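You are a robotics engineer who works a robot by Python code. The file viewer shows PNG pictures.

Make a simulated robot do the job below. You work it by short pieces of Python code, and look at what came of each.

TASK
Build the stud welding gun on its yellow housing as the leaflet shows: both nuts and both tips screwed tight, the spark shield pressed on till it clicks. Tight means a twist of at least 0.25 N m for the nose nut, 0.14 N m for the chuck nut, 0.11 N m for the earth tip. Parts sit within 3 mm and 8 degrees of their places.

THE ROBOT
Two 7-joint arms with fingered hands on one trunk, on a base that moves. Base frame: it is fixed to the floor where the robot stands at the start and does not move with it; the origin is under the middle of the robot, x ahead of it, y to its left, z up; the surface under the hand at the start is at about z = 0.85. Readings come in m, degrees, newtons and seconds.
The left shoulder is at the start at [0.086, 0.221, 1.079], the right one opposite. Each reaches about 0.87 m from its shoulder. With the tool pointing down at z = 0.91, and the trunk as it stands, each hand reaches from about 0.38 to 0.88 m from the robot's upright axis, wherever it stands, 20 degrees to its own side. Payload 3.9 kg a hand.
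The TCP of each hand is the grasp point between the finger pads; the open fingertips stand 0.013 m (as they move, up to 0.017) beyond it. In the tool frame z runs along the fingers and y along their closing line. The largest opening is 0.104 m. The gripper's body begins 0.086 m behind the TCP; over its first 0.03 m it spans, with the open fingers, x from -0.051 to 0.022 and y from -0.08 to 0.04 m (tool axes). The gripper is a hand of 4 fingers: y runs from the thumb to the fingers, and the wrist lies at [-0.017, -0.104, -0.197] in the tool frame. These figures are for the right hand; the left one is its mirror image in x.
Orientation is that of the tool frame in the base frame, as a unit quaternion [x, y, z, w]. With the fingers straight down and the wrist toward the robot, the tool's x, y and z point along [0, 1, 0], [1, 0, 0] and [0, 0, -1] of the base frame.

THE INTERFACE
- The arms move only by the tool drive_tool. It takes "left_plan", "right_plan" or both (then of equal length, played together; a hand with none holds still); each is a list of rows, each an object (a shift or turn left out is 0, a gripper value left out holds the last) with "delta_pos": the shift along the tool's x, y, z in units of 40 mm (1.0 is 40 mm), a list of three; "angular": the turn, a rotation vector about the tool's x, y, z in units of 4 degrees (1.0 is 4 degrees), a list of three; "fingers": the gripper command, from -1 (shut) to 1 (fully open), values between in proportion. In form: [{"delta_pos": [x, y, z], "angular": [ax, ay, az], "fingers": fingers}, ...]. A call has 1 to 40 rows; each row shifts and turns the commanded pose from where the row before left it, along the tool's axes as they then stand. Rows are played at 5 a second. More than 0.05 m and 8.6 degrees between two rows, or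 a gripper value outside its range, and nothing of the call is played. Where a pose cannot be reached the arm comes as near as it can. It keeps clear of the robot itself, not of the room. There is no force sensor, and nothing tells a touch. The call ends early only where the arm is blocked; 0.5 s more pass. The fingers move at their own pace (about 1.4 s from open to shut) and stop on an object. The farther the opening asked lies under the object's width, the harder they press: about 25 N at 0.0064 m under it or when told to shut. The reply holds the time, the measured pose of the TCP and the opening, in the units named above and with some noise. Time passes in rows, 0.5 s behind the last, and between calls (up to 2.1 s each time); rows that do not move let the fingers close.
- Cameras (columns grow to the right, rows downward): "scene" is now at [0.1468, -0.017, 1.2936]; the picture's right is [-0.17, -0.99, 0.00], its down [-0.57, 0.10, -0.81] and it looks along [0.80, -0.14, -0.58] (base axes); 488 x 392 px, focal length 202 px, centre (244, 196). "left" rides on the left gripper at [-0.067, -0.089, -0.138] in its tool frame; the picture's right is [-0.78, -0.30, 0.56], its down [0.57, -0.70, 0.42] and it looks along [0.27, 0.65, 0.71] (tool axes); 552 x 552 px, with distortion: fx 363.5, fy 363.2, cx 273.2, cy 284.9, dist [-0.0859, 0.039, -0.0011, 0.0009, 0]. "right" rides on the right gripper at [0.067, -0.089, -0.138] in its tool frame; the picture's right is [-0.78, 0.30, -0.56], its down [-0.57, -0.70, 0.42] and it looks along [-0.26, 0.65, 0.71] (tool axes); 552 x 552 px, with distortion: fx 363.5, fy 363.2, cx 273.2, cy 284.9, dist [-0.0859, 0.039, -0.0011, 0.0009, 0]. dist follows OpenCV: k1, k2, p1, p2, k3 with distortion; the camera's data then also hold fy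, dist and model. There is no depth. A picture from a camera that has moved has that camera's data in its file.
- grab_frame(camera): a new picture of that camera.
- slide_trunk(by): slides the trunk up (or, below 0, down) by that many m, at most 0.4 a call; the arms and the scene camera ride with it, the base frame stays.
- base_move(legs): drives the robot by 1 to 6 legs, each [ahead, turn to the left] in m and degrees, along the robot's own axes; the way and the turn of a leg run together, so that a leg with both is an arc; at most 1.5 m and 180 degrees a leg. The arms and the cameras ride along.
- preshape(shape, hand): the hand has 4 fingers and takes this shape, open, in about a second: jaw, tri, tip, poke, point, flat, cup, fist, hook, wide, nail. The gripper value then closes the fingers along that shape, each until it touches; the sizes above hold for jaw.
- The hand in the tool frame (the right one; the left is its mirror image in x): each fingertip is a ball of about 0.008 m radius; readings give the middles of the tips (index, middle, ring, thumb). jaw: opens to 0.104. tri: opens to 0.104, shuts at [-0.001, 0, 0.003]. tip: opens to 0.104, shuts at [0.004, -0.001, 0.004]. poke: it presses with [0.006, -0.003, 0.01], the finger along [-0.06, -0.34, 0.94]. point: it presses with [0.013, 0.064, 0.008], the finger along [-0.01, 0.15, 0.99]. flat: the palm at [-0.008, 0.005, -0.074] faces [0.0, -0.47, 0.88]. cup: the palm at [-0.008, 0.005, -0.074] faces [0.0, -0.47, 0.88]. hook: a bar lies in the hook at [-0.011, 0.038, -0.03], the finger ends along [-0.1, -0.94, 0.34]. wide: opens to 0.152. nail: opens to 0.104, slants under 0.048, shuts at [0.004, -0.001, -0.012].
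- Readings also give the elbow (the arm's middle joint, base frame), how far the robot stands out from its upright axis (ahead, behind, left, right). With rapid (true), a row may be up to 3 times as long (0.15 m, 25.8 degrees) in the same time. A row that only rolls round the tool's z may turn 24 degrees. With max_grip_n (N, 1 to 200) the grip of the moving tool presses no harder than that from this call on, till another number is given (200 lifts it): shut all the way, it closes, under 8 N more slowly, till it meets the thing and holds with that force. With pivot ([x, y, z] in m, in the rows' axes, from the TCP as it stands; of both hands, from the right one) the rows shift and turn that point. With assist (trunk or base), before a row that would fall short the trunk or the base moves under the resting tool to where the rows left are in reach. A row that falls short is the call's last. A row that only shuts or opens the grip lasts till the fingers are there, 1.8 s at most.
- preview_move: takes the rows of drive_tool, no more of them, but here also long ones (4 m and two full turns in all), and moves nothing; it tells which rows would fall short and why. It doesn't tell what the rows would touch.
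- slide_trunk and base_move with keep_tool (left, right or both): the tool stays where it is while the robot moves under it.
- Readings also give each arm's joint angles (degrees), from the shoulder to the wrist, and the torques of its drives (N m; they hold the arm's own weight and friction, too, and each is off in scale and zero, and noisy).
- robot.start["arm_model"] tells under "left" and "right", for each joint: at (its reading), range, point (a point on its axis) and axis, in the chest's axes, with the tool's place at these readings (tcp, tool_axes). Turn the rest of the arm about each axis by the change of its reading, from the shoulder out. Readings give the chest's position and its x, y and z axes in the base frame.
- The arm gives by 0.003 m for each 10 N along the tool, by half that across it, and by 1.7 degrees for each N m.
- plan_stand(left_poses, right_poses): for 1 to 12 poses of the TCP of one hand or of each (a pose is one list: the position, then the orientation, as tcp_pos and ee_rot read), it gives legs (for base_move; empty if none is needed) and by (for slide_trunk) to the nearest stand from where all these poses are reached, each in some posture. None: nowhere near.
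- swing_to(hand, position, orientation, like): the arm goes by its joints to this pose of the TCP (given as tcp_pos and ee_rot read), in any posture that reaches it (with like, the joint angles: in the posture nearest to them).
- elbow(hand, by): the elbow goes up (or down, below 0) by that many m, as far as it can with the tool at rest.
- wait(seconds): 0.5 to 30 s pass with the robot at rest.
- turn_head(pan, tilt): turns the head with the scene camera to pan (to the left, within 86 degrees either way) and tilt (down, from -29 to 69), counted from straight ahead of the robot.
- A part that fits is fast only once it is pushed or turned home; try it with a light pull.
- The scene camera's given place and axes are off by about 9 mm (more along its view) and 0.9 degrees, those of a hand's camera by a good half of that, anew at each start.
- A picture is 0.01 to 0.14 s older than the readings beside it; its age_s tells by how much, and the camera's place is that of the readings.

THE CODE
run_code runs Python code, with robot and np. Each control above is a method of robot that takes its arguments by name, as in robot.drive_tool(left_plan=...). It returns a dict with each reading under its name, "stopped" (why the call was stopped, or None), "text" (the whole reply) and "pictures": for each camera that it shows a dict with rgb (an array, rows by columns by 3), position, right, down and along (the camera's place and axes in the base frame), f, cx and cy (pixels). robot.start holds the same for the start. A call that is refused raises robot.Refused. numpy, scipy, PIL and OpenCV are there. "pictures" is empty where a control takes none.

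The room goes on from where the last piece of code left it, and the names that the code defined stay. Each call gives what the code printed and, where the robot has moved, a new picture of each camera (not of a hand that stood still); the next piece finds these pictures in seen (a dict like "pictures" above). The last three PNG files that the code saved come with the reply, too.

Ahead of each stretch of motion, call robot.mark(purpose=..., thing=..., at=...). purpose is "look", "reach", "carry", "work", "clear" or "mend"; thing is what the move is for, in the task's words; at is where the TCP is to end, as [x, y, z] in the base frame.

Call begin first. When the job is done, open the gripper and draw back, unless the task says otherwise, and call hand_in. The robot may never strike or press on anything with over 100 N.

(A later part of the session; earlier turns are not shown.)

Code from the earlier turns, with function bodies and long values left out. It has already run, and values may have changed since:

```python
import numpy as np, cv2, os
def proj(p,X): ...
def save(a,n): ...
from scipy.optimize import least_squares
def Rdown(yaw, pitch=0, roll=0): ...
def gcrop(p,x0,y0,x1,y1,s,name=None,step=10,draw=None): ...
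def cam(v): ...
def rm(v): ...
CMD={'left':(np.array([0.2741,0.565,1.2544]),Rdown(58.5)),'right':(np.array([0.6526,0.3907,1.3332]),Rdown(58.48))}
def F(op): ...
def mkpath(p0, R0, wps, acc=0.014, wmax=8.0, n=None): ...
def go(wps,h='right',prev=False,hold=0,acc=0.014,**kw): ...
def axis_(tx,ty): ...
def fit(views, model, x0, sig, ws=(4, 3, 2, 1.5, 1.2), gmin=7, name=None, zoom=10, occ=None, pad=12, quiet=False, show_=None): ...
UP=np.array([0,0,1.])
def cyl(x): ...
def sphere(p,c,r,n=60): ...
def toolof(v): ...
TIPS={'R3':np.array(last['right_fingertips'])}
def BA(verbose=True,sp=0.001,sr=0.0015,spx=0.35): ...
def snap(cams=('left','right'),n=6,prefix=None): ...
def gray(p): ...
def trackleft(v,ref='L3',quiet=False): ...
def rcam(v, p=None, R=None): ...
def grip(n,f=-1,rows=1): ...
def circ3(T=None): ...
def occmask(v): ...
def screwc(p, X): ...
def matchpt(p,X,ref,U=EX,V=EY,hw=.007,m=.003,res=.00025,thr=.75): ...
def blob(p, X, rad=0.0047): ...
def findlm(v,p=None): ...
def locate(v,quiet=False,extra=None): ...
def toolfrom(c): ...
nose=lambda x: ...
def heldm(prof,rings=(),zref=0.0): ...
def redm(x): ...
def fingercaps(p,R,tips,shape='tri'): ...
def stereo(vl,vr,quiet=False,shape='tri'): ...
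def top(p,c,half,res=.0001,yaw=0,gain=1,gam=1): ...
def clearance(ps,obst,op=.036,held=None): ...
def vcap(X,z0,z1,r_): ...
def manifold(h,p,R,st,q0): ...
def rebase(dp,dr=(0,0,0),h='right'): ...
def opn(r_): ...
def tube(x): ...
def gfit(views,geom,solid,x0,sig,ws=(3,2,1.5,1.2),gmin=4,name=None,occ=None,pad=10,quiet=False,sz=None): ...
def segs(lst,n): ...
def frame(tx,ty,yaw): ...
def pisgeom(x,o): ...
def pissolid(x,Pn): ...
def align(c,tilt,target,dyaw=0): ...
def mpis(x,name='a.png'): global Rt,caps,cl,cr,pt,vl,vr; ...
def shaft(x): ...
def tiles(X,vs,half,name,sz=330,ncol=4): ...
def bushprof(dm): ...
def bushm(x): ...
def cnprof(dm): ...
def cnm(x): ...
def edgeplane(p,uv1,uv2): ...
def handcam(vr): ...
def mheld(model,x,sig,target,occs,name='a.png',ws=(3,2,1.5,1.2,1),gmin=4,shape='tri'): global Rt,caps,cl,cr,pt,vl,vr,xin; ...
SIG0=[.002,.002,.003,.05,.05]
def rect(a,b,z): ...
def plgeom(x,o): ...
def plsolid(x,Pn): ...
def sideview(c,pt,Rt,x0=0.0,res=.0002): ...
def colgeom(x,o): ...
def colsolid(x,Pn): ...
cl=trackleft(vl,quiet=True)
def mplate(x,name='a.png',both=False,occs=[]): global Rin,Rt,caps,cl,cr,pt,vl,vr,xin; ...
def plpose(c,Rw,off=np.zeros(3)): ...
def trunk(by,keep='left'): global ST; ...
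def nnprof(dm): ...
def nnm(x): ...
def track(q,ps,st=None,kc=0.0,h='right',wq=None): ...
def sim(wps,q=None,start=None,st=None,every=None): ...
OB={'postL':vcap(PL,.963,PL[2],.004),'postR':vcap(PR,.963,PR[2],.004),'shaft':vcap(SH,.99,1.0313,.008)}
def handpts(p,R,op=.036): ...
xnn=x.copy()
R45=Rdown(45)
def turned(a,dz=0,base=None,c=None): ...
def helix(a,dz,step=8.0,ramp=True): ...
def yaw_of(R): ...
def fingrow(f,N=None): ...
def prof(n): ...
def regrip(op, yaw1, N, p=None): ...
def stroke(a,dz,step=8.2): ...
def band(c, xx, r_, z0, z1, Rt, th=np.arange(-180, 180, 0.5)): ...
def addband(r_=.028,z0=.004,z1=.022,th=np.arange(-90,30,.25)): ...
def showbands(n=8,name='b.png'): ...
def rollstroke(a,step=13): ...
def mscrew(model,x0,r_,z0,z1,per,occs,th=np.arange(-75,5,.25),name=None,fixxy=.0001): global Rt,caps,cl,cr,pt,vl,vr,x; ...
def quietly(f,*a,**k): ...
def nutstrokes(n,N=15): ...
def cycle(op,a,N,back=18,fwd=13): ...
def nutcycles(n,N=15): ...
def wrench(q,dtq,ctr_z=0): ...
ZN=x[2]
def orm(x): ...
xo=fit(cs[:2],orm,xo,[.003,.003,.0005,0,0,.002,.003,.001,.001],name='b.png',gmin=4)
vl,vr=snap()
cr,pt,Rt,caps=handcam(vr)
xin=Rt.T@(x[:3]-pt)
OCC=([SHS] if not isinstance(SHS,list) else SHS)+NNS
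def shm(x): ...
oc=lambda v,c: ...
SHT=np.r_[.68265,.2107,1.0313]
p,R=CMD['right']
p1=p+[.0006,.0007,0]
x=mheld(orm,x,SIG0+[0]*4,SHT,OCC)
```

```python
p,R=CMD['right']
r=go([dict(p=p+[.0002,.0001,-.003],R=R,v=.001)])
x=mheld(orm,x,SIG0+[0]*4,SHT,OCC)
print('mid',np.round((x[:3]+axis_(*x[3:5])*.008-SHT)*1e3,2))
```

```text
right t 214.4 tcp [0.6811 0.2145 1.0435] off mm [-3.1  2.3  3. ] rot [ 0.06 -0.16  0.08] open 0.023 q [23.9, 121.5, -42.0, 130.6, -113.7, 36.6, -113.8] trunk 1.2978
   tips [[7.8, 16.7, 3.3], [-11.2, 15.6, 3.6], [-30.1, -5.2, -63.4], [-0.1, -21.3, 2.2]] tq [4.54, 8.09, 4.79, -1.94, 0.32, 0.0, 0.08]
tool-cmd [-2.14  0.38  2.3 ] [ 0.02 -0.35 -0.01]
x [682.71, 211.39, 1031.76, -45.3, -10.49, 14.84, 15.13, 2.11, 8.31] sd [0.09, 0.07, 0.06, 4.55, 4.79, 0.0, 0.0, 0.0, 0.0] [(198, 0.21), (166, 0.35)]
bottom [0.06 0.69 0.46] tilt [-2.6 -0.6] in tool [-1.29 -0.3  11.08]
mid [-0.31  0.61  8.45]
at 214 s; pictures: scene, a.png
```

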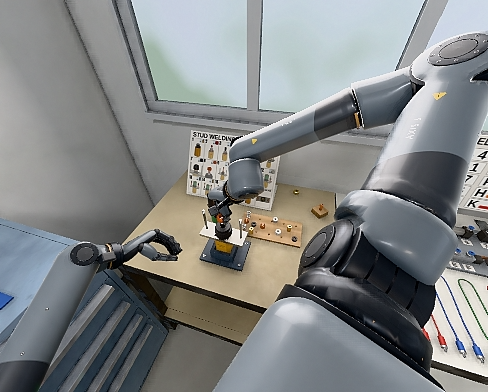

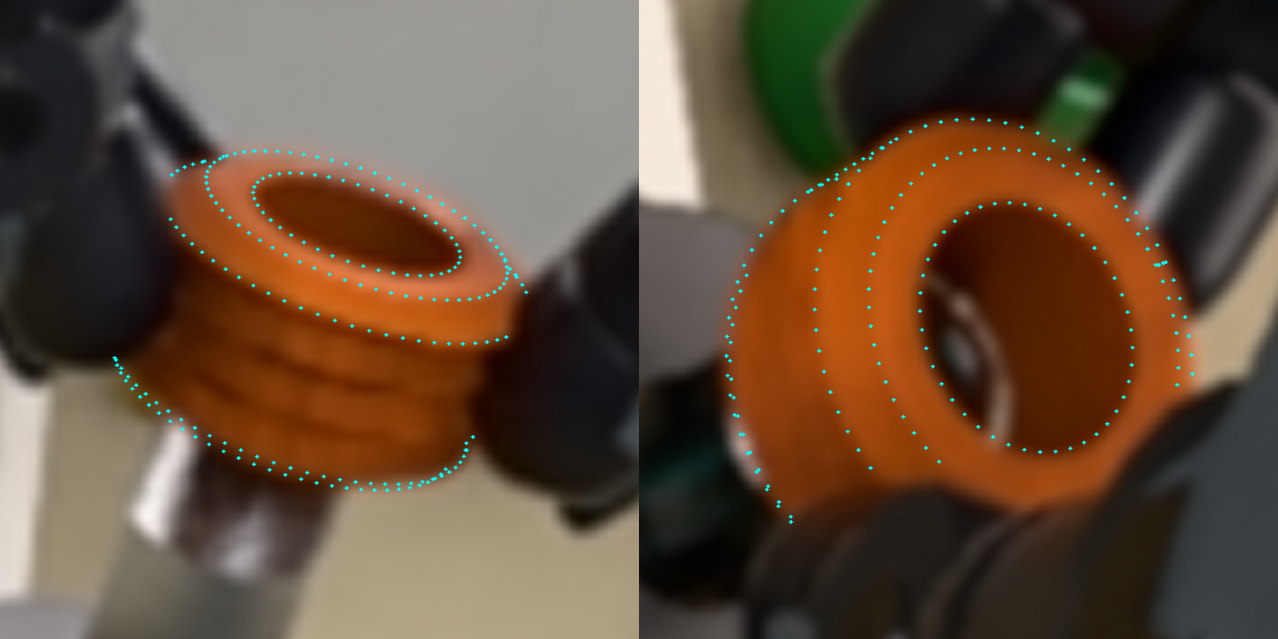

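```python
def circ(c,r_,a=UP,n=90):
    e1=np.cross(a,[0,1,0.]); e1/=np.linalg.norm(e1); e2=np.cross(a,e1); t=np.linspace(0,2*np.pi,n,endpoint=False)
    return np.array(c)+r_*(np.cos(t)[:,None]*e1+np.sin(t)[:,None]*e2)
def bright(c,g=2.2,k=1.): 
    d=dict(c); d['rgb']=(255*np.clip(k*c['rgb']/255.,0,1)**(1/g)).astype(c['rgb'].dtype); return d
ims=[]
for k in (76,77,78,81):
    c=locate('R%d'%k,quiet=True); u=proj(c,SHT+[0,0,.008])
    ims.append(np.vstack([gcrop(bright(c,1.8),u[0]-30,u[1]-25,u[0]+20,u[1]+25,8)[:399,:399],
      gcrop(bright(c,1.8),u[0]-30,u[1]-25,u[0]+20,u[1]+25,8,draw=[(proj(c,circ(SHT,.00794,n=50)),(0,255,255)),(proj(c,circ(SHT,.00525,n=40)),(0,255,0))])[:399,:399]]))
save(np.hstack(ims),'a.png'); print(vr)
ims=[]
for k in (75,76,77,81):
    c=trackleft('L%d'%k,quiet=True); u=proj(c,SHT+[0,0,.002])
    ims.append(np.vstack([gcrop(bright(c,1.5),u[0]-30,u[1]-30,u[0]+30,u[1]+30,6.6)[:390,:390],
      gcrop(bright(c,1.5),u[0]-30,u[1]-30,u[0]+30,u[1]+30,6.6,draw=[(proj(c,circ(SHT-[0,0,z],.00794,n=40)),(0,255,255)) for z in (0,.012)])[:390,:390]]))
save(np.hstack(ims),'b.png')
```

```text
R81
at 214 s; pictures: a.png, b.png
```

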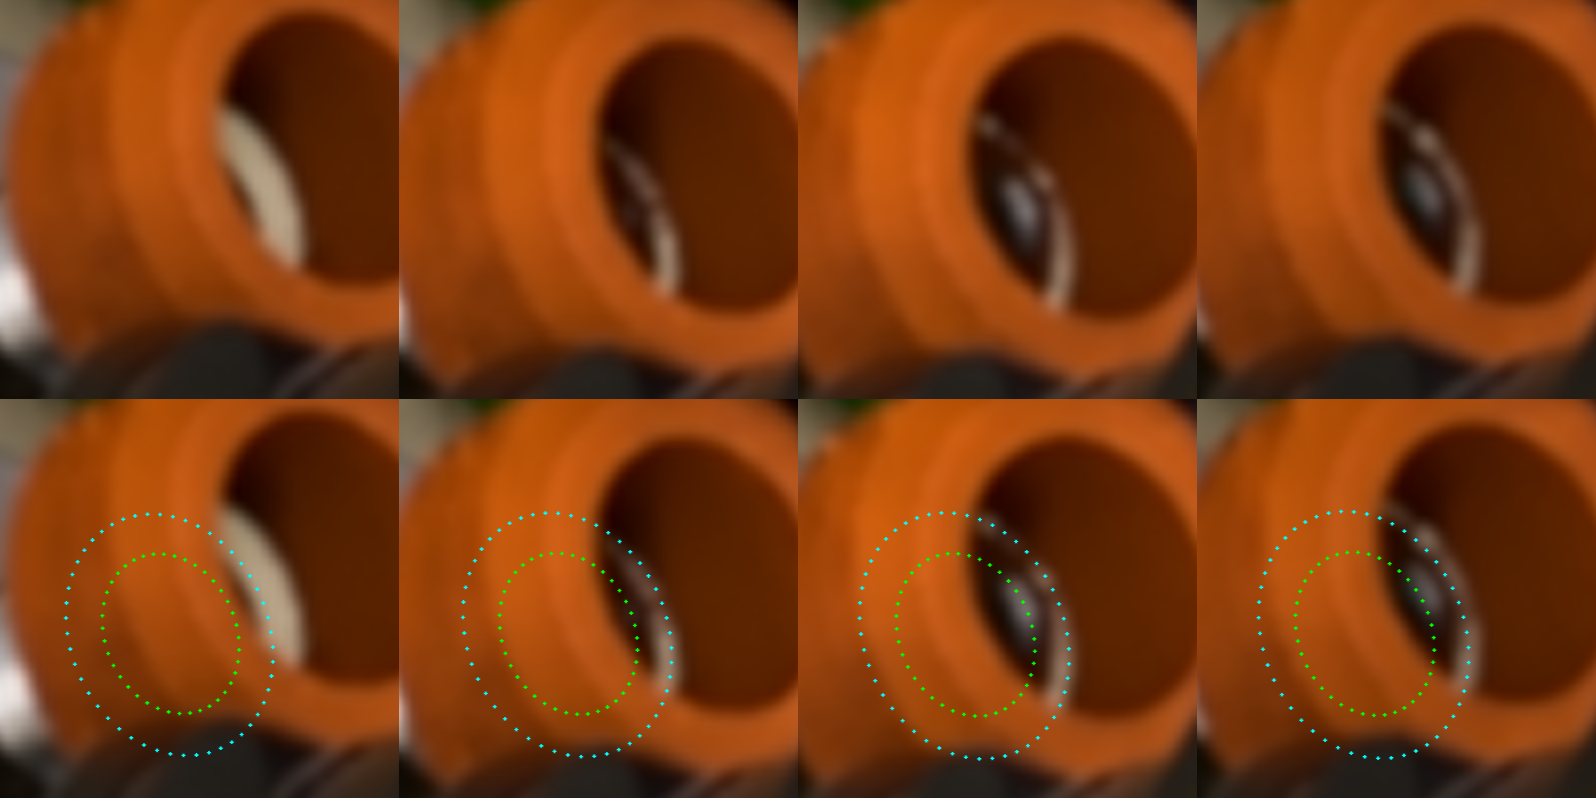

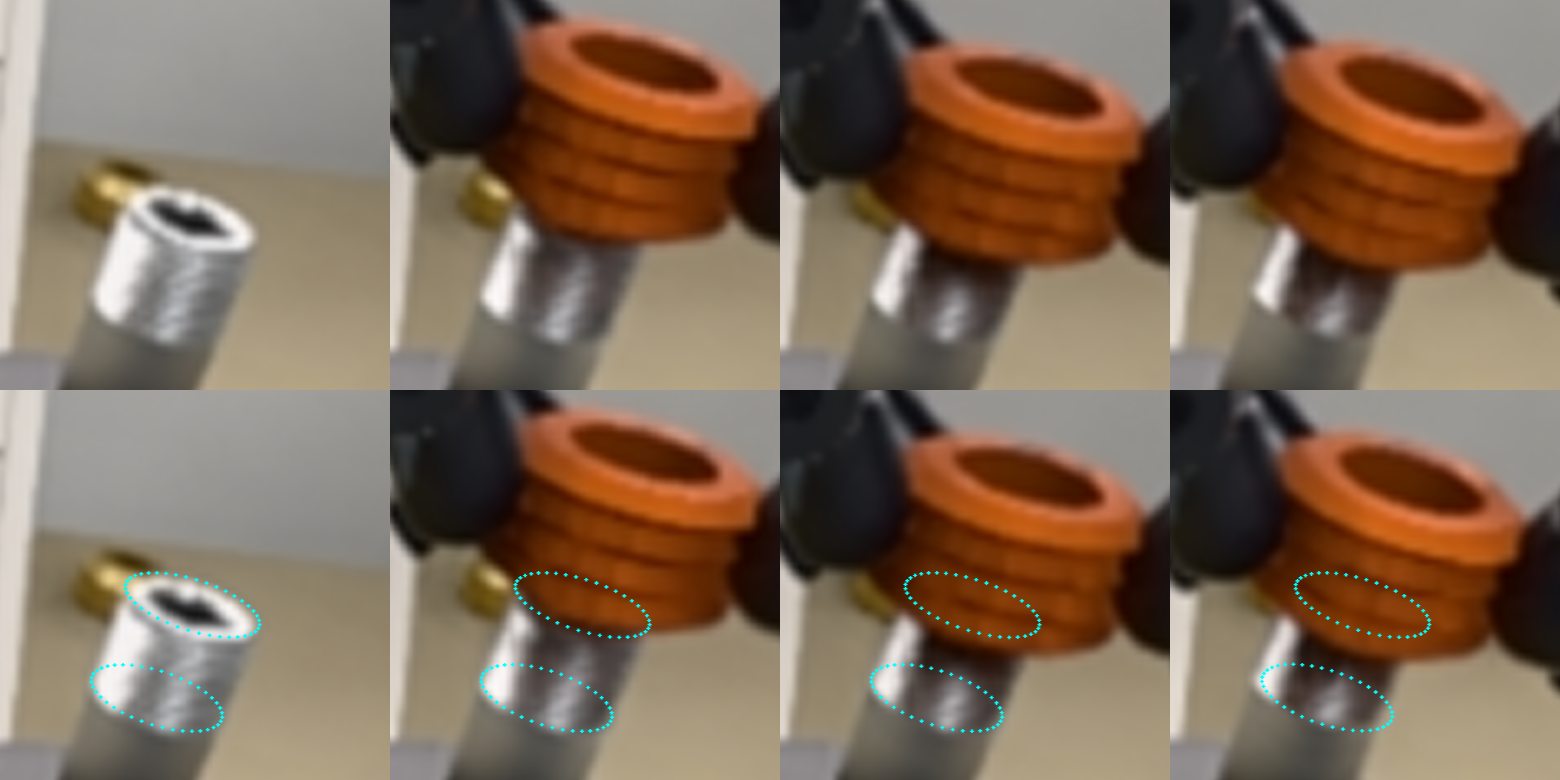

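```python
def tilted(piv,tx,ty,d=(0,0,0),base=None):
    p,R=base or CMD['right']; Q=rm(np.cross(UP,axis_(np.radians(tx),np.radians(ty)))); piv=np.array(piv)
    return piv+Q@(p-piv)+np.array(d),Q@R
p,R=CMD['right']; piv=p+R@xin+[.008,.002,0]
p1,R1=tilted(piv,-4,-1,(0,-.0005,.0022))
r=go([dict(p=p1,R=R1,v=.002,w=1.5)])
x[3:5]=np.radians([-5.5,-1.3])
x=mheld(orm,x,SIG0+[0]*4,SHT,OCC)
print('mid',np.round((x[:3]+axis_(*x[3:5])*.008-SHT)*1e3,2))
```

```text
right t 215.2 tcp [0.6817 0.213  1.0434] off mm [-1.7  1.5  1.3] rot [0.25 0.11 0.09] open 0.0231 q [24.3, 121.8, -41.6, 134.0, -122.5, 38.7, -105.8] trunk 1.2977
   tips [[8.9, 17.0, 2.8], [-11.2, 15.6, 3.6], [-29.5, -4.0, -63.7], [1.8, -21.1, 2.2]] tq [5.87, 8.58, 5.34, -1.93, 0.17, -0.06, 0.07]
tool-cmd [-1.82  0.49  0.84] [ 0.24 -0.05 -0.06]
x [682.91, 211.43, 1031.09, -108.45, -33.93, 14.84, 15.13, 2.11, 8.31] sd [0.1, 0.08, 0.06, 5.4, 5.23, 0.0, 0.0, 0.0, 0.0] [(202, 0.37), (154, 0.43)]
bottom [ 0.26  0.73 -0.21] tilt [-6.21 -1.94] in tool [-0.94 -0.14 11.89]
mid [-0.6   0.46  7.74]
at 215 s; pictures: scene, right, a.png
```

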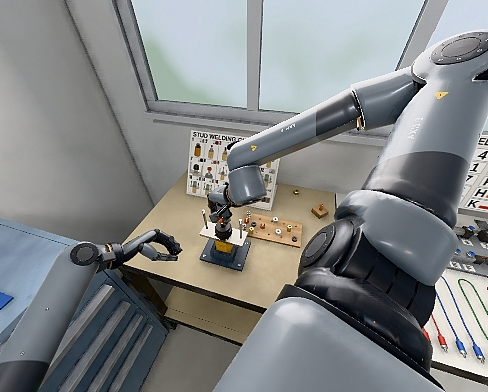

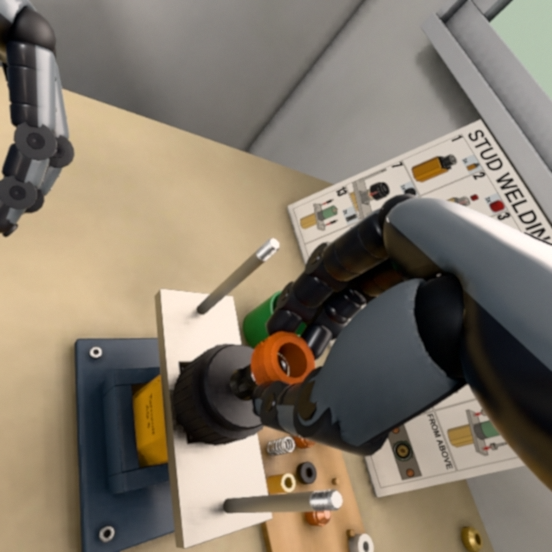

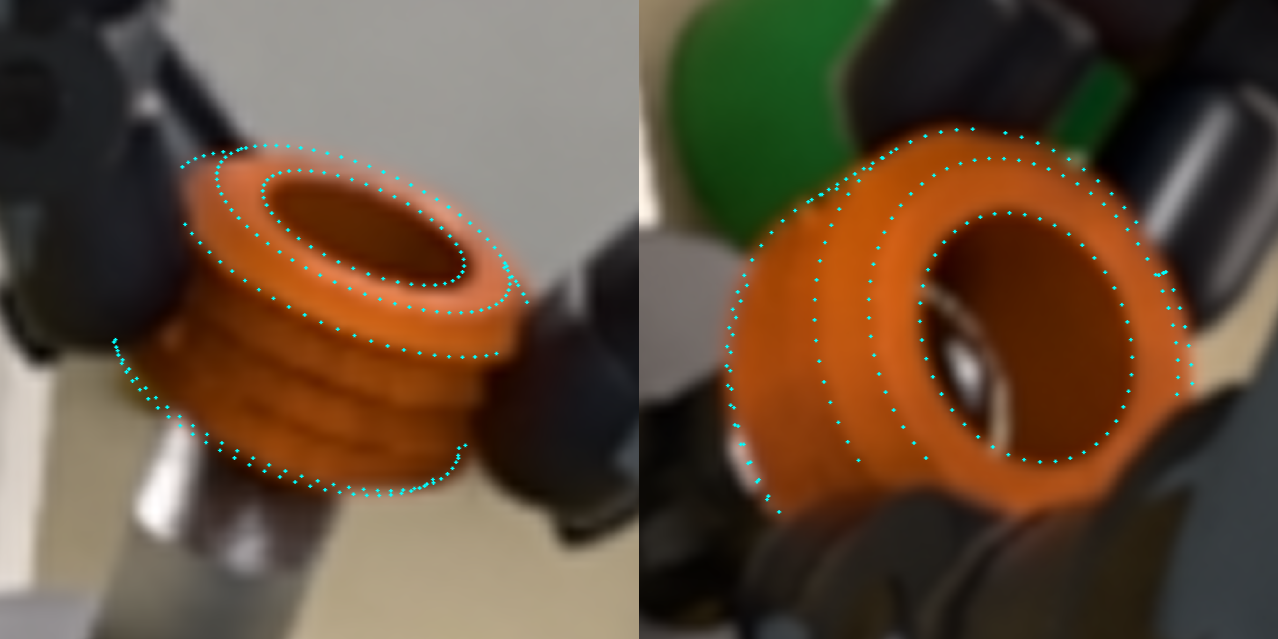

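```python
p,R=CMD['right']
r=go([dict(p=p+[.0003,-.0002,.0012],R=R,v=.002,r=.0002),dict(p=p+[.0018,-.0003,.0012],R=R,v=.001)])
x=mheld(orm,x,SIG0+[0]*4,SHT,OCC)
print('mid',np.round((x[:3]+axis_(*x[3:5])*.008-SHT)*1e3,2))
```

```text
right t 216.1 tcp [0.683  0.2129 1.0429] off mm [-2.2  1.7 -0.4] rot [0.2  0.01 0.09] open 0.0213 q [24.3, 122.2, -41.8, 133.8, -122.0, 38.2, -106.2] trunk 1.2977
   tips [[7.9, 16.9, 5.1], [-11.3, 15.1, 4.6], [-29.5, -4.0, -63.7], [-0.3, -20.5, 1.8]] tq [6.07, 8.94, 6.27, -2.66, 0.03, -0.23, 0.06]
tool-cmd [-1.71 -0.2  -0.04] [ 0.18  0.01 -0.03]
x [685.07, 210.53, 1030.77, -99.98, -5.57, 14.84, 15.13, 2.11, 8.31] sd [0.09, 0.08, 0.07, 5.39, 5.42, 0.0, 0.0, 0.0, 0.0] [(197, 0.31), (162, 0.39)]
bottom [ 2.42 -0.17 -0.53] tilt [-5.73 -0.32] in tool [-1.03  0.09 12.55]
mid [ 1.63 -0.21  7.43]
at 217 s; pictures: scene, a.png
```

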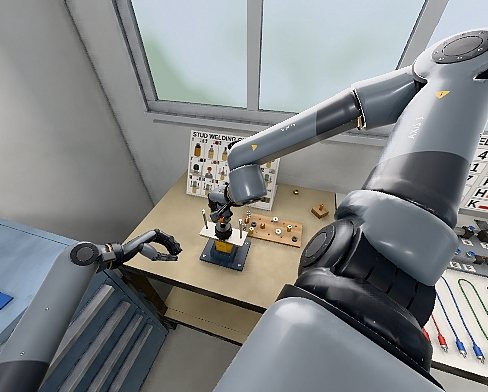

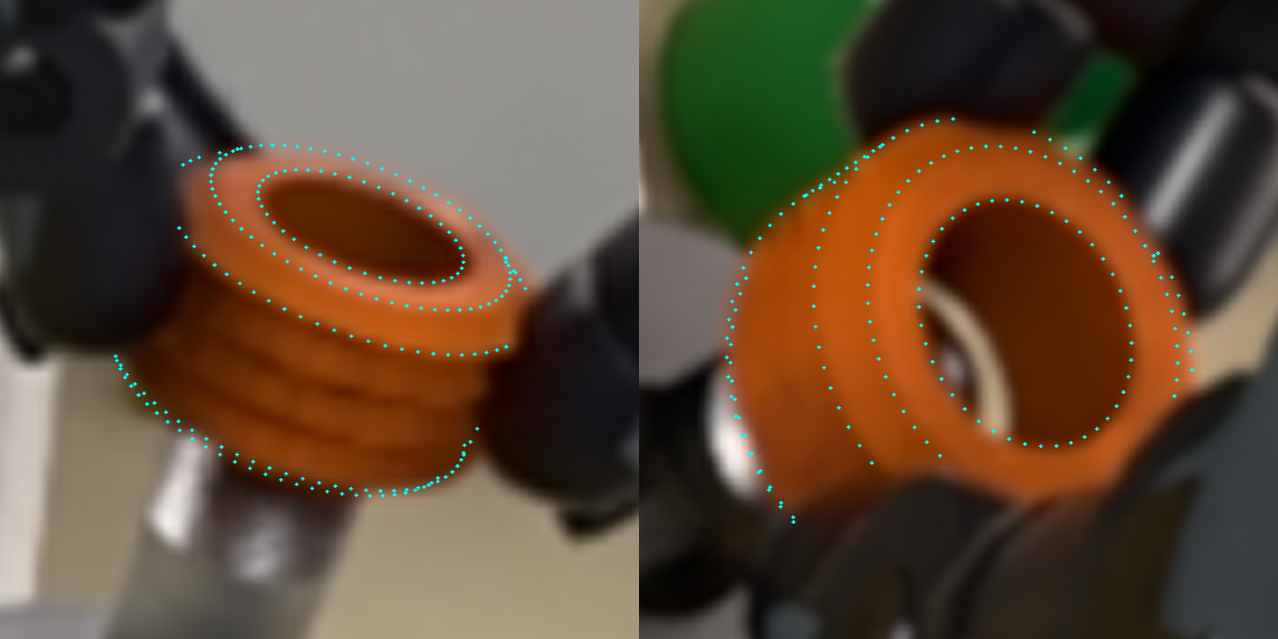

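```python
p,R=CMD['right']; piv=p+R@xin
robot.mark(purpose='carry',thing='orange ring',at=[float(p[0]),float(p[1]),1.014])
pa,Ra=tilted(piv,1.5,.2,(-.0002,0,-.003))
pb,Rb=tilted(piv,5.2,.6,(-.0016,.0001,-.011))
r=go([dict(p=pa,R=Ra,v=.002,w=1.5,r=.002),dict(p=pb,R=Rb,v=.003,w=1.5)])
x[3:5]=np.radians([-.5,0])
x=mheld(orm,x,SIG0+[0]*4,SHT,OCC)
print('mid',np.round((x[:3]+axis_(*x[3:5])*.008-SHT)*1e3,2))
```

```text
right t 218.4 tcp [0.6837 0.2128 1.032 ] off mm [-1.   1.4 -0.4] rot [ 0.08 -0.03  0.1 ] open 0.0214 q [22.7, 120.7, -42.9, 129.5, -113.8, 34.5, -114.1] trunk 1.2978
   tips [[7.9, 16.9, 5.1], [-11.3, 15.1, 4.6], [-29.5, -4.0, -63.7], [-1.1, -20.8, 1.8]] tq [6.37, 10.03, 6.44, -2.6, 0.39, -0.36, 0.11]
tool-cmd [-0.69 -0.12  0.31] [ 0.13 -0.19  0.02]
x [684.52, 210.08, 1020.16, 16.31, 18.19, 14.84, 15.13, 2.11, 8.31] sd [0.1, 0.08, 0.08, 5.89, 6.04, 0.0, 0.0, 0.0, 0.0] [(194, 0.34), (159, 0.43)]
bottom [  1.87  -0.62 -11.14] tilt [0.93 1.04] in tool [-1.45 -0.36 12.51]
mid [ 2.   -0.47 -3.14]
at 218 s; pictures: scene, right, a.png
```

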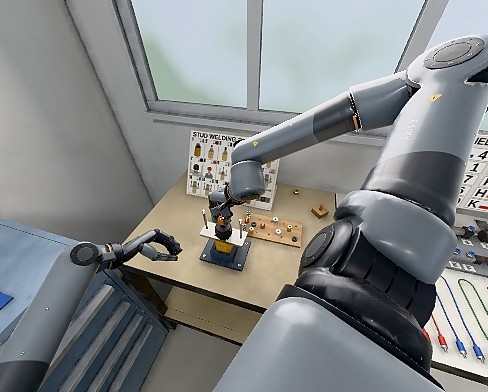

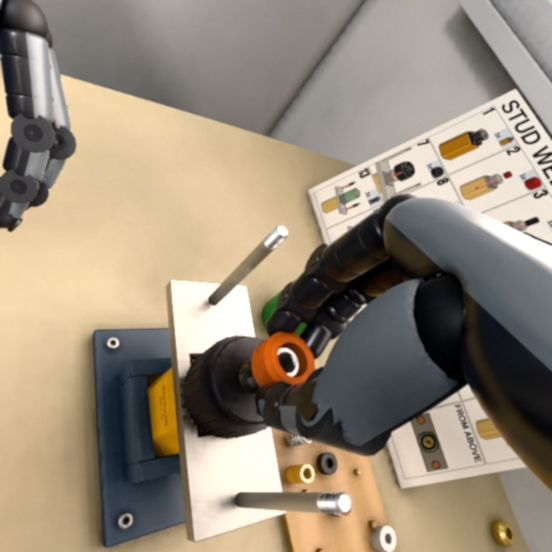

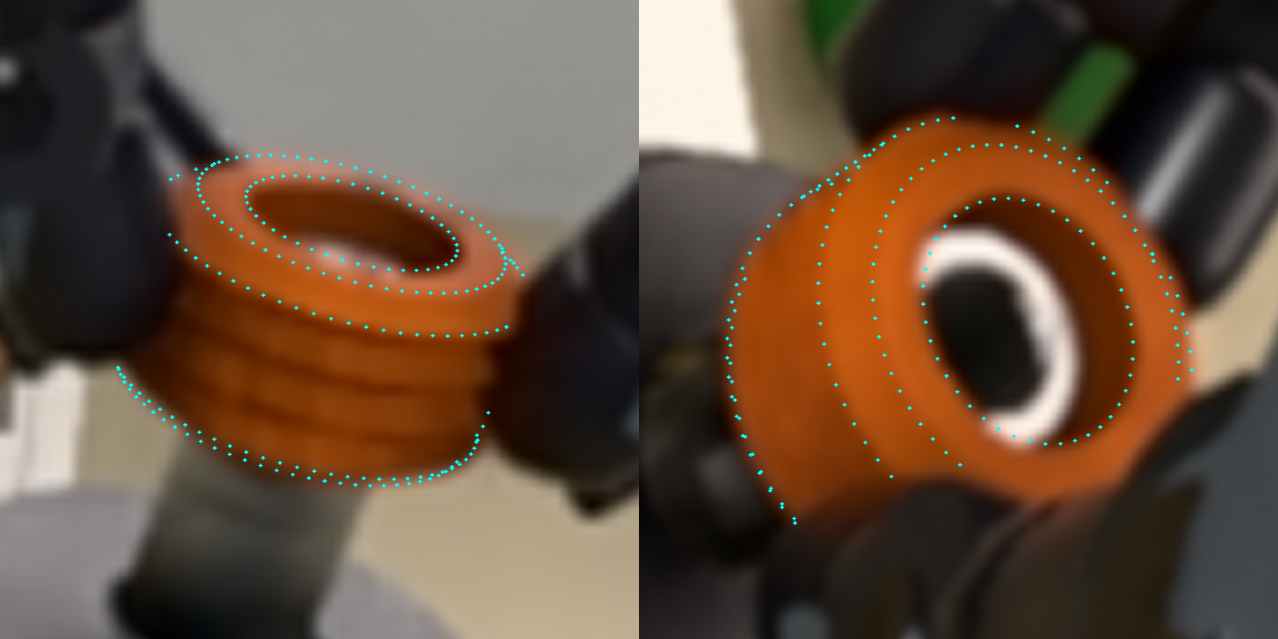

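```python
ORS=(x[:3],axis_(*x[3:5]),[(.0149,0),(.0149,.013)],.0003)
xs=fit([cr],lambda y:(y[:3],UP,[(y[3],-.0003),(y[3],0)],[(y[4],0)]),np.r_[SHT+[.0008,0,0],.0073,.0052],[.001,.001,0,.0003,.0003],ws=(2,1.5,1.2,1),name='c.png',gmin=25)
p,R=CMD['right']
r=go([dict(p=p+[-.0014,.0004,-.006],R=R,v=.005,r=.003),dict(p=p+[-.0015,.0004,-.018],R=R,v=.005)])
x=mheld(orm,x,SIG0+[0]*4,np.r_[SHT[:2],ZN+xnn[8]],OCC)
```

```text
x [683.94, 210.43, 1031.3, 7.33, 5.11] sd [0.09, 0.05, 0.0, 0.06, 0.07] [(67, 0.17)]
right t 219.5 tcp [0.6819 0.2128 1.0142] off mm [-1.3  1.  -0.2] rot [-0.18 -0.05  0.1 ] open 0.0198 q [21.6, 117.0, -43.1, 129.0, -118.8, 36.4, -111.5] trunk 1.2978
   tips [[7.9, 16.9, 5.1], [-11.3, 15.1, 4.6], [-29.5, -4.0, -63.7], [-0.4, -21.3, 2.9]] tq [6.89, 9.96, 6.73, -1.93, 0.29, -0.32, 0.08]
tool-cmd [-0.95 -0.18 -0.38] [-0.23 -0.17 -0.02]
x [682.26, 210.8, 1001.44, 11.1, 2.56, 14.84, 15.13, 2.11, 8.31] sd [0.1, 0.08, 0.09, 6.38, 6.03, 0.0, 0.0, 0.0, 0.0] [(175, 0.2), (106, 0.23)]
bottom [-0.39  0.1   1.17] tilt [0.64 0.15] in tool [-0.78 -0.39 12.56]
at 220 s; pictures: scene, right, c.png, a.png
```

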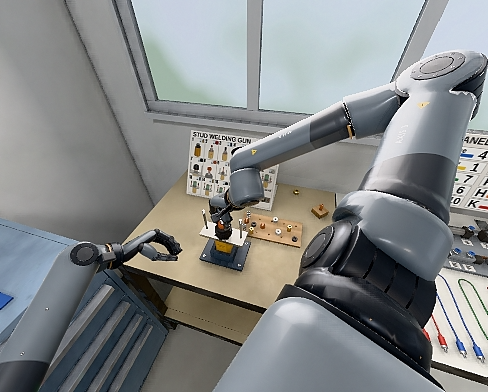

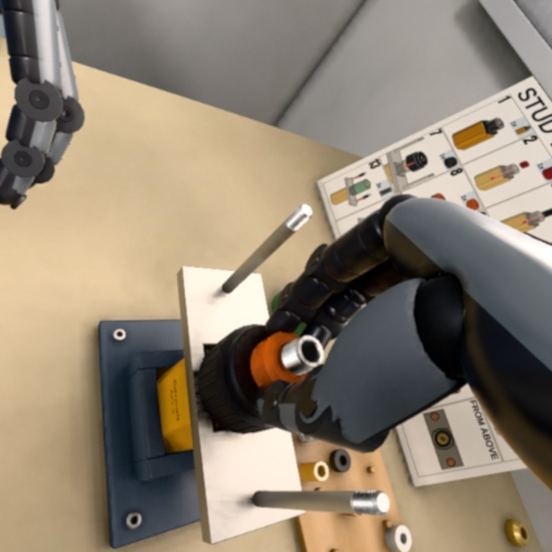

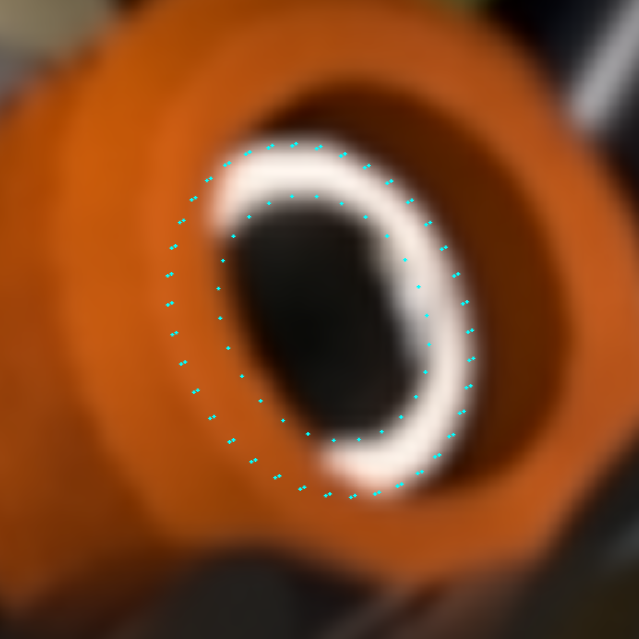

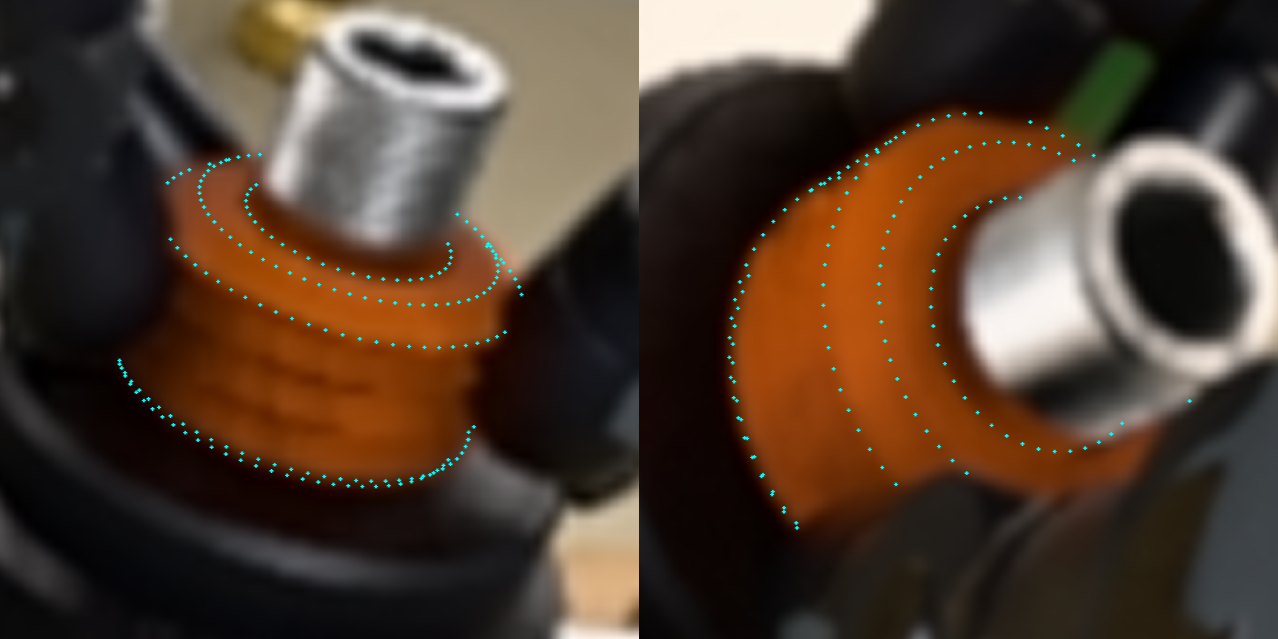

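```python
def shm(x): return x[:3],UP,[(x[3],-.0115,0),(x[3],-.0007,0),(x[3]-.0007,0)],[(x[4],0)]
xs=fit([cl,cr],shm,np.r_[SHT,.0079,.0052],[.001,.001,.0005,.0003,.0003],occ=[([],caps)]*2,name='a.png',ws=(2,1.5,1.2,1))
XC=np.array([.9217,-.163,.89])
tiles(XC,['R74','R43','R44','R13','R12','R42','L43','R3'],.03,'b.png',sz=400)
```

```text
x [682.9, 210.59, 1031.26, 7.96, 5.23] sd [0.1, 0.04, 0.1, 0.04, 0.06] [(81, 0.36), (75, 0.18)]
at 220 s; pictures: a.png, b.png
```

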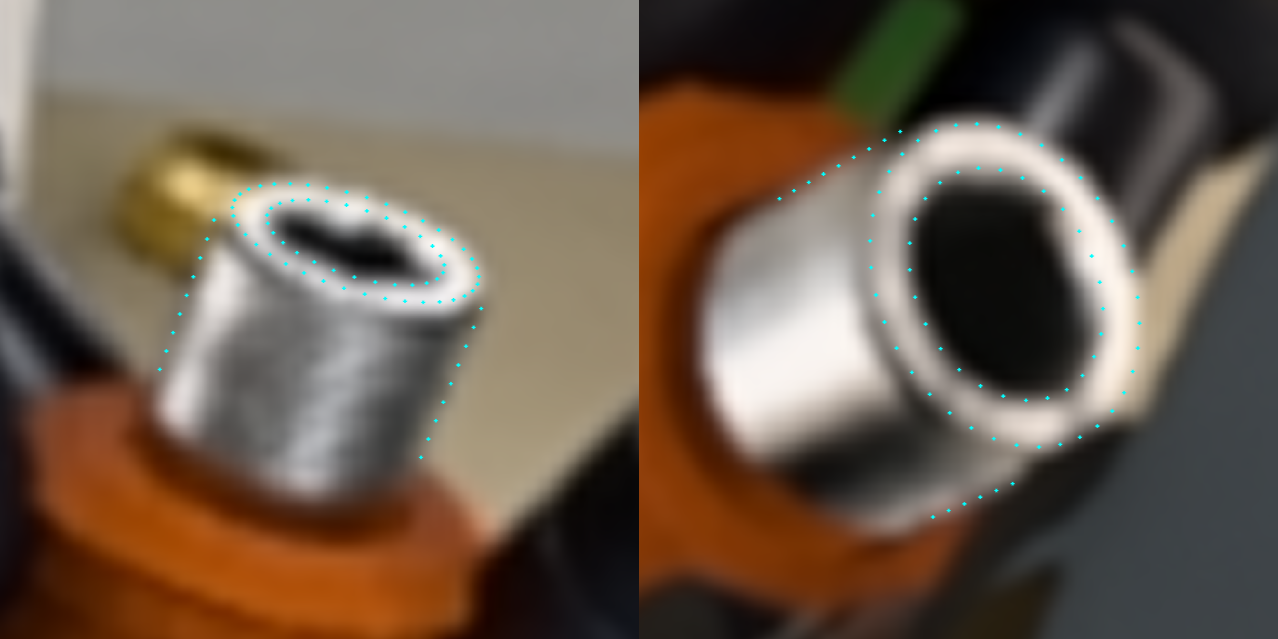

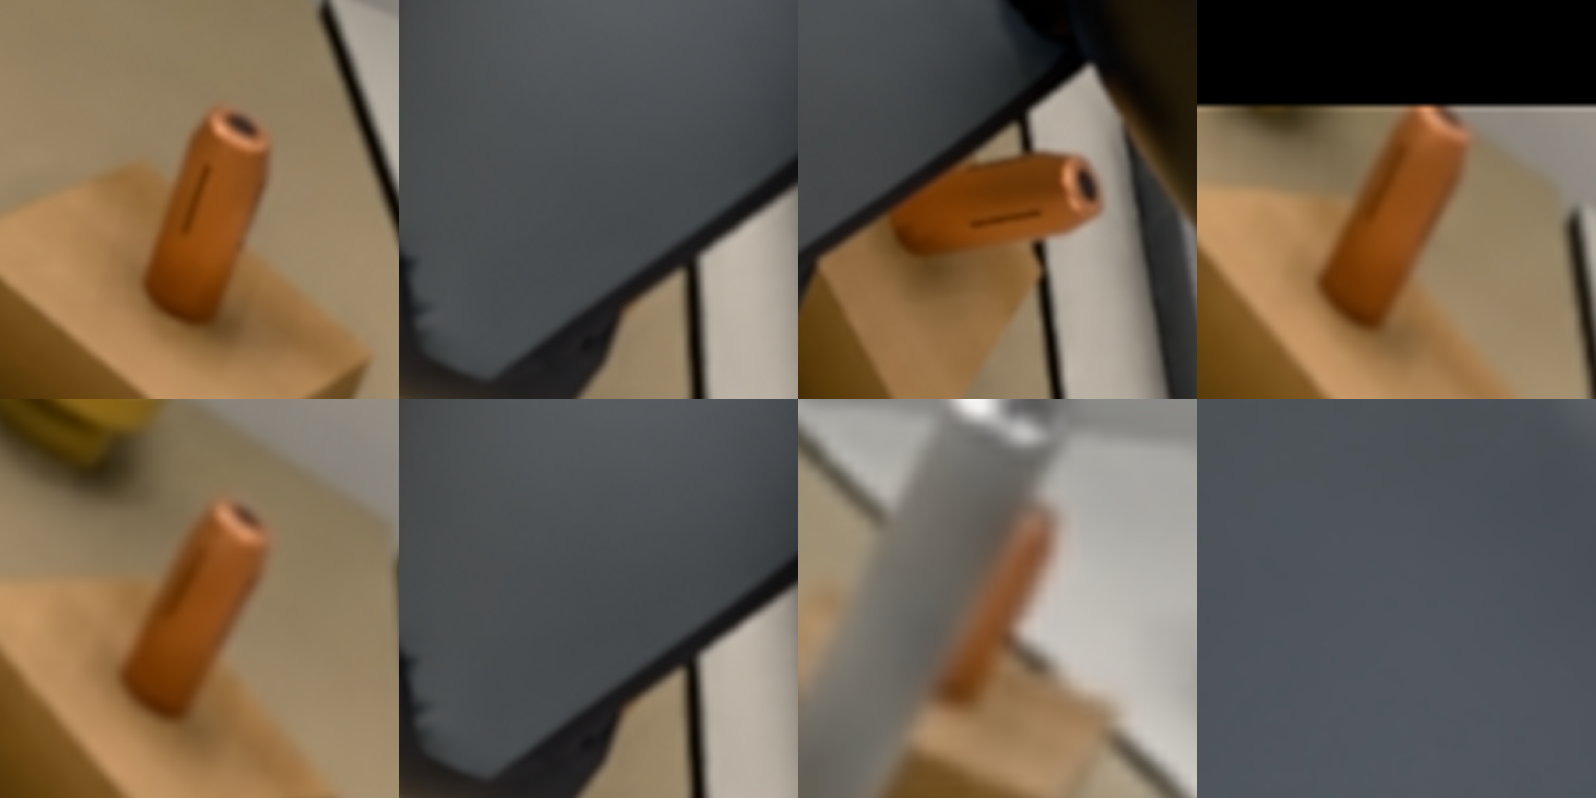

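```python
def chm(x): # origin: top centre. r, r top, taper length, body length, hole r
    return x[:3],axis_(x[3],x[4]),[(x[5],-x[8]),(x[5],-x[7],0),(x[6],0)],[(x[9],0)]
cs=[cam('R74'),cam('R44'),cam('R12'),cam('R75')]
oc=[([],[]),([],fingercaps(*toolfrom(cs[1]),TIPS['R44'],'tri')),([],[]),([],[])]
xc=fit(cs,chm,[.9217,-.163,.9027,0,0,.0057,.004,.005,.031,.0022],[.003,.003,.003,.03,.03,.001,.001,.002,.004,.0005],name='a.png',gmin=4,occ=oc,ws=(5,4,3,2,1.5,1.2))
```

```text
x [912.65, -159.7, 907.86, 13.01, -10.49, 5.76, 3.85, 3.57, 28.58, 0.39] sd [0.59, 0.36, 0.37, 17.99, 11.34, 0.04, 0.15, 0.57, 0.25, 0.16] [(96, 0.15), (98, 0.38), (48, 0.07)]
at 220 s; pictures: a.png
```

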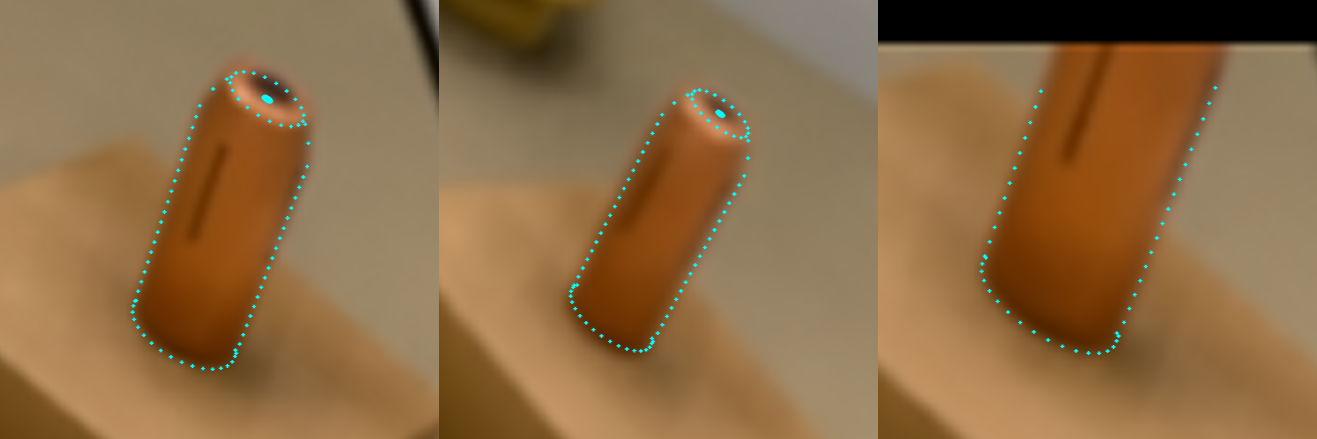

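```python
def tileuv(v,X,half,sz,px):
    p=cam(v) if isinstance(v,str) else v; u=proj(p,X); hw=half*363/((X-p['position'])@p['along']); return u-hw+np.array(px)/sz*2*hw
obs={'R74':(240,125),'R44':(1085-798,184),'R12':(245,515-399)}
A=np.zeros((3,3));b=np.zeros(3)
U={v:tileuv(v,XC,.03,400,px) for v,px in obs.items()}
s=least_squares(lambda X:np.concatenate([proj(cam(v),X)-u for v,u in U.items()]),XC); print(s.x,np.round(s.fun,2))
blk=(np.array([.93,-.13,.9]),UP,[(.001,0),(.001,.001)],0)
def chm(x): # origin: top centre. r, r top, taper length, body length, hole r
    return x[:3],axis_(x[3],x[4]),[(x[5],-x[8]),(x[5],-x[7],0),(x[6],0)],[(x[9],0)]
xc=fit(cs,chm,[*s.x,0,0,.0058,.004,.005,.031,.0024],[.0007,.0007,.0007,.02,.02,.0003,.0005,.001,.002,.0002],name='a.png',gmin=4,ws=(2,1.5,1.2))
```

```text
[ 0.92185981 -0.16449953  0.90369883] [-0.78 -0.92 -0.04  0.25  0.91  1.27]
x [921.97, -165.53, 903.27, 3.06, -4.96, 6.04, 4.34, 5.5, 31.21, 2.29] sd [0.08, 0.11, 0.09, 5.11, 5.65, 0.03, 0.11, 0.41, 0.16, 0.08] [(100, 0.08), (96, 0.19), (46, 0.55), (41, 0.09)]
at 220 s; pictures: a.png
```

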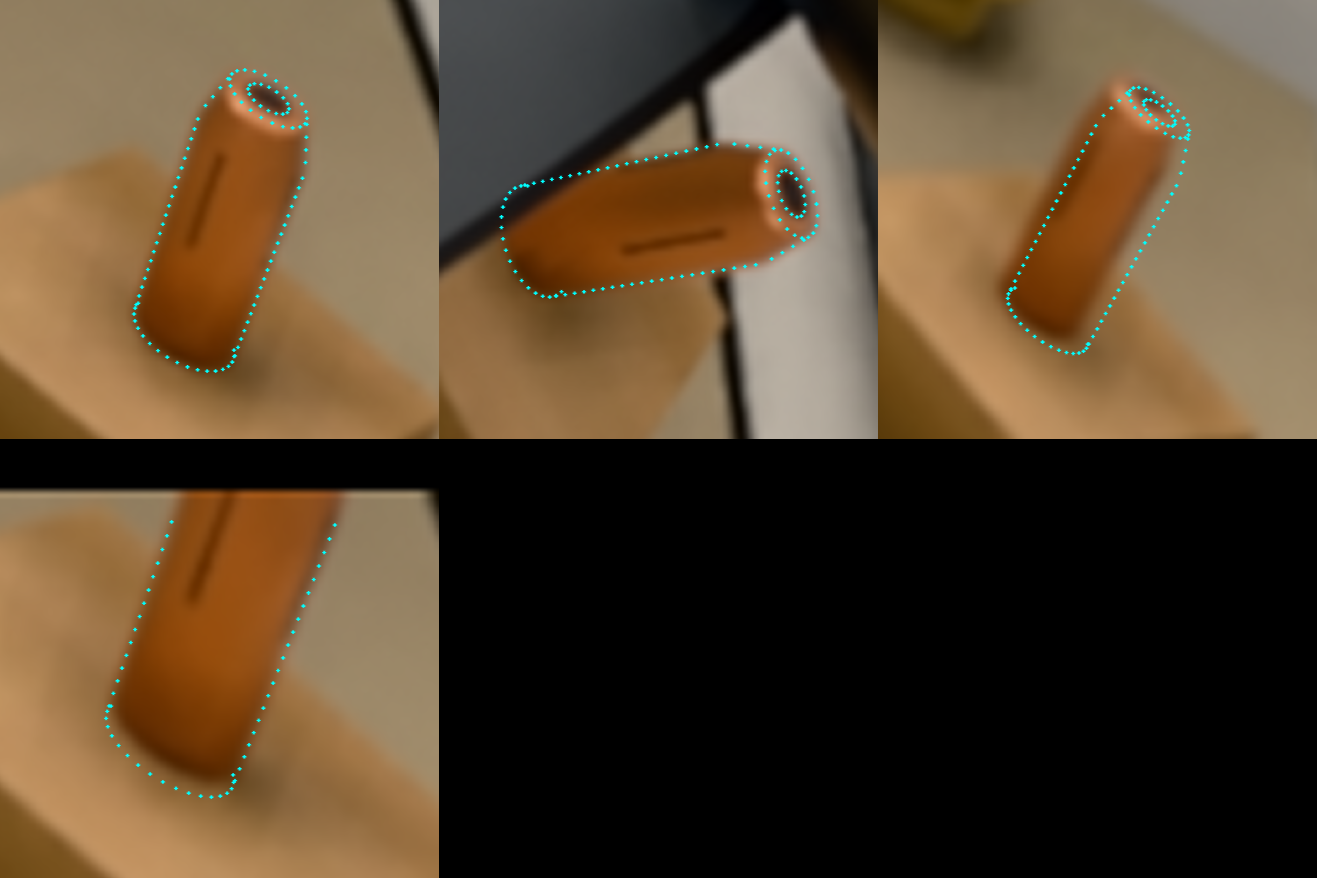

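```python
xc[:3]=[.9219,-.1647,.9035]; xc[3:5]=0; xc[5]=.006
p0,R0=CMD['right']; Rc_=Rdown(-35); pgc=np.r_[xc[:2],.889]-Rc_@[-.0015,0,0]
w1=[dict(p=p0+[0,0,.03],R=R45,v=.02,r=.01),dict(p=np.r_[p0[:2]+[.005,0],1.095],R=Rdown(35),v=.035,r=.025),dict(p=[.79,.10,1.075],R=Rdown(0),r=.06,f=F(.026)),dict(p=pgc+[0,0,.075],R=Rc_,r=.03),dict(p=pgc+[0,0,.038],R=Rc_,v=.025)]
q,s=sim(w1+[dict(p=pgc,R=Rc_)]); cc=clearance(mkpath(p0,R0,w1,n=80)[0],OB,.036); print(cc)
w2=[dict(p=pgc+[0,0,.06],R=Rc_,v=.03,r=.03),dict(p=[.80,.12,1.11],R=Rdown(5),r=.06),dict(p=np.r_[SHT[:2]+[.005,0],1.12],R=R45,r=.03),dict(p=np.r_[SHT[:2],1.048],R=R45,v=.015)]
sim(w2,q,s)
assert min(cc.values())>5
robot.mark(purpose='clear',thing='orange ring',at=[float(p0[0]),float(p0[1]),1.09])
fingrow(F(.036))
robot.mark(purpose='reach',thing='chuck',at=pgc.tolist())
r=go(w1)
vl,vr=snap(); cr,pt,Rt,caps=handcam(vr)
x=fit([cr],chm,xc,[.003,.003,.0005,0,0,0,0,0,0,0],occ=[([],caps)],name='a.png',gmin=4)
cl=trackleft(vl,quiet=True)
xo2=fit([cl],orm,np.r_[SHT[:2],1.001,0,0,xo[5:]],[.0005,.0005,.002,.02,.02,0,0,0,0],occ=[(OCC,[])],name='b.png',gmin=4)
```

```text
end q [  11  109  -74   79 -106   28  -78] least margin 11 j2 at 34/72 max err 0.0000 min|q6| 28
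{'postL': np.float64(12.8), 'postR': np.float64(17.9), 'shaft': np.float64(8.4)}
end q [  25  123  -43  131 -112   35 -114] least margin 8 j2 at 26/48 max err 0.0000 min|q6| 28
right t 225.0 tcp [ 0.9209 -0.1622  0.927 ] off mm [-1.9  1.3  0. ] rot [-0.31  0.1   0.03] open 0.0242 q [11.4, 116.0, -74.9, 83.4, -101.8, 28.3, -81.4] trunk 1.2966
   tips [[8.5, 21.8, 4.7], [-10.9, 20.4, 3.6], [-30.3, -6.6, -53.8], [0.6, -22.0, 2.7]] tq [3.41, 16.92, 3.77, -5.25, -0.12, 0.13, 0.09]
cam-cmd [-2.4 -0.8  0.6] read-cmd [-1.9  1.3  0. ]
x [924.05, -164.24, 903.65, 0.0, 0.0, 6.0, 4.34, 5.5, 31.21, 2.29] sd [0.12, 0.29, 0.44, 0.0, 0.0, 0.0, 0.0, 0.0, 0.0, 0.0] [(105, 0.38)]
x [682.77, 210.62, 1001.03, -8.99, -8.73, 14.84, 15.13, 2.11, 8.31] sd [0.35, 0.3, 0.22, 6.66, 6.64, 0.0, 0.0, 0.0, 0.0] [(208, 0.14)]
at 225 s; pictures: scene, right, a.png, b.png
```

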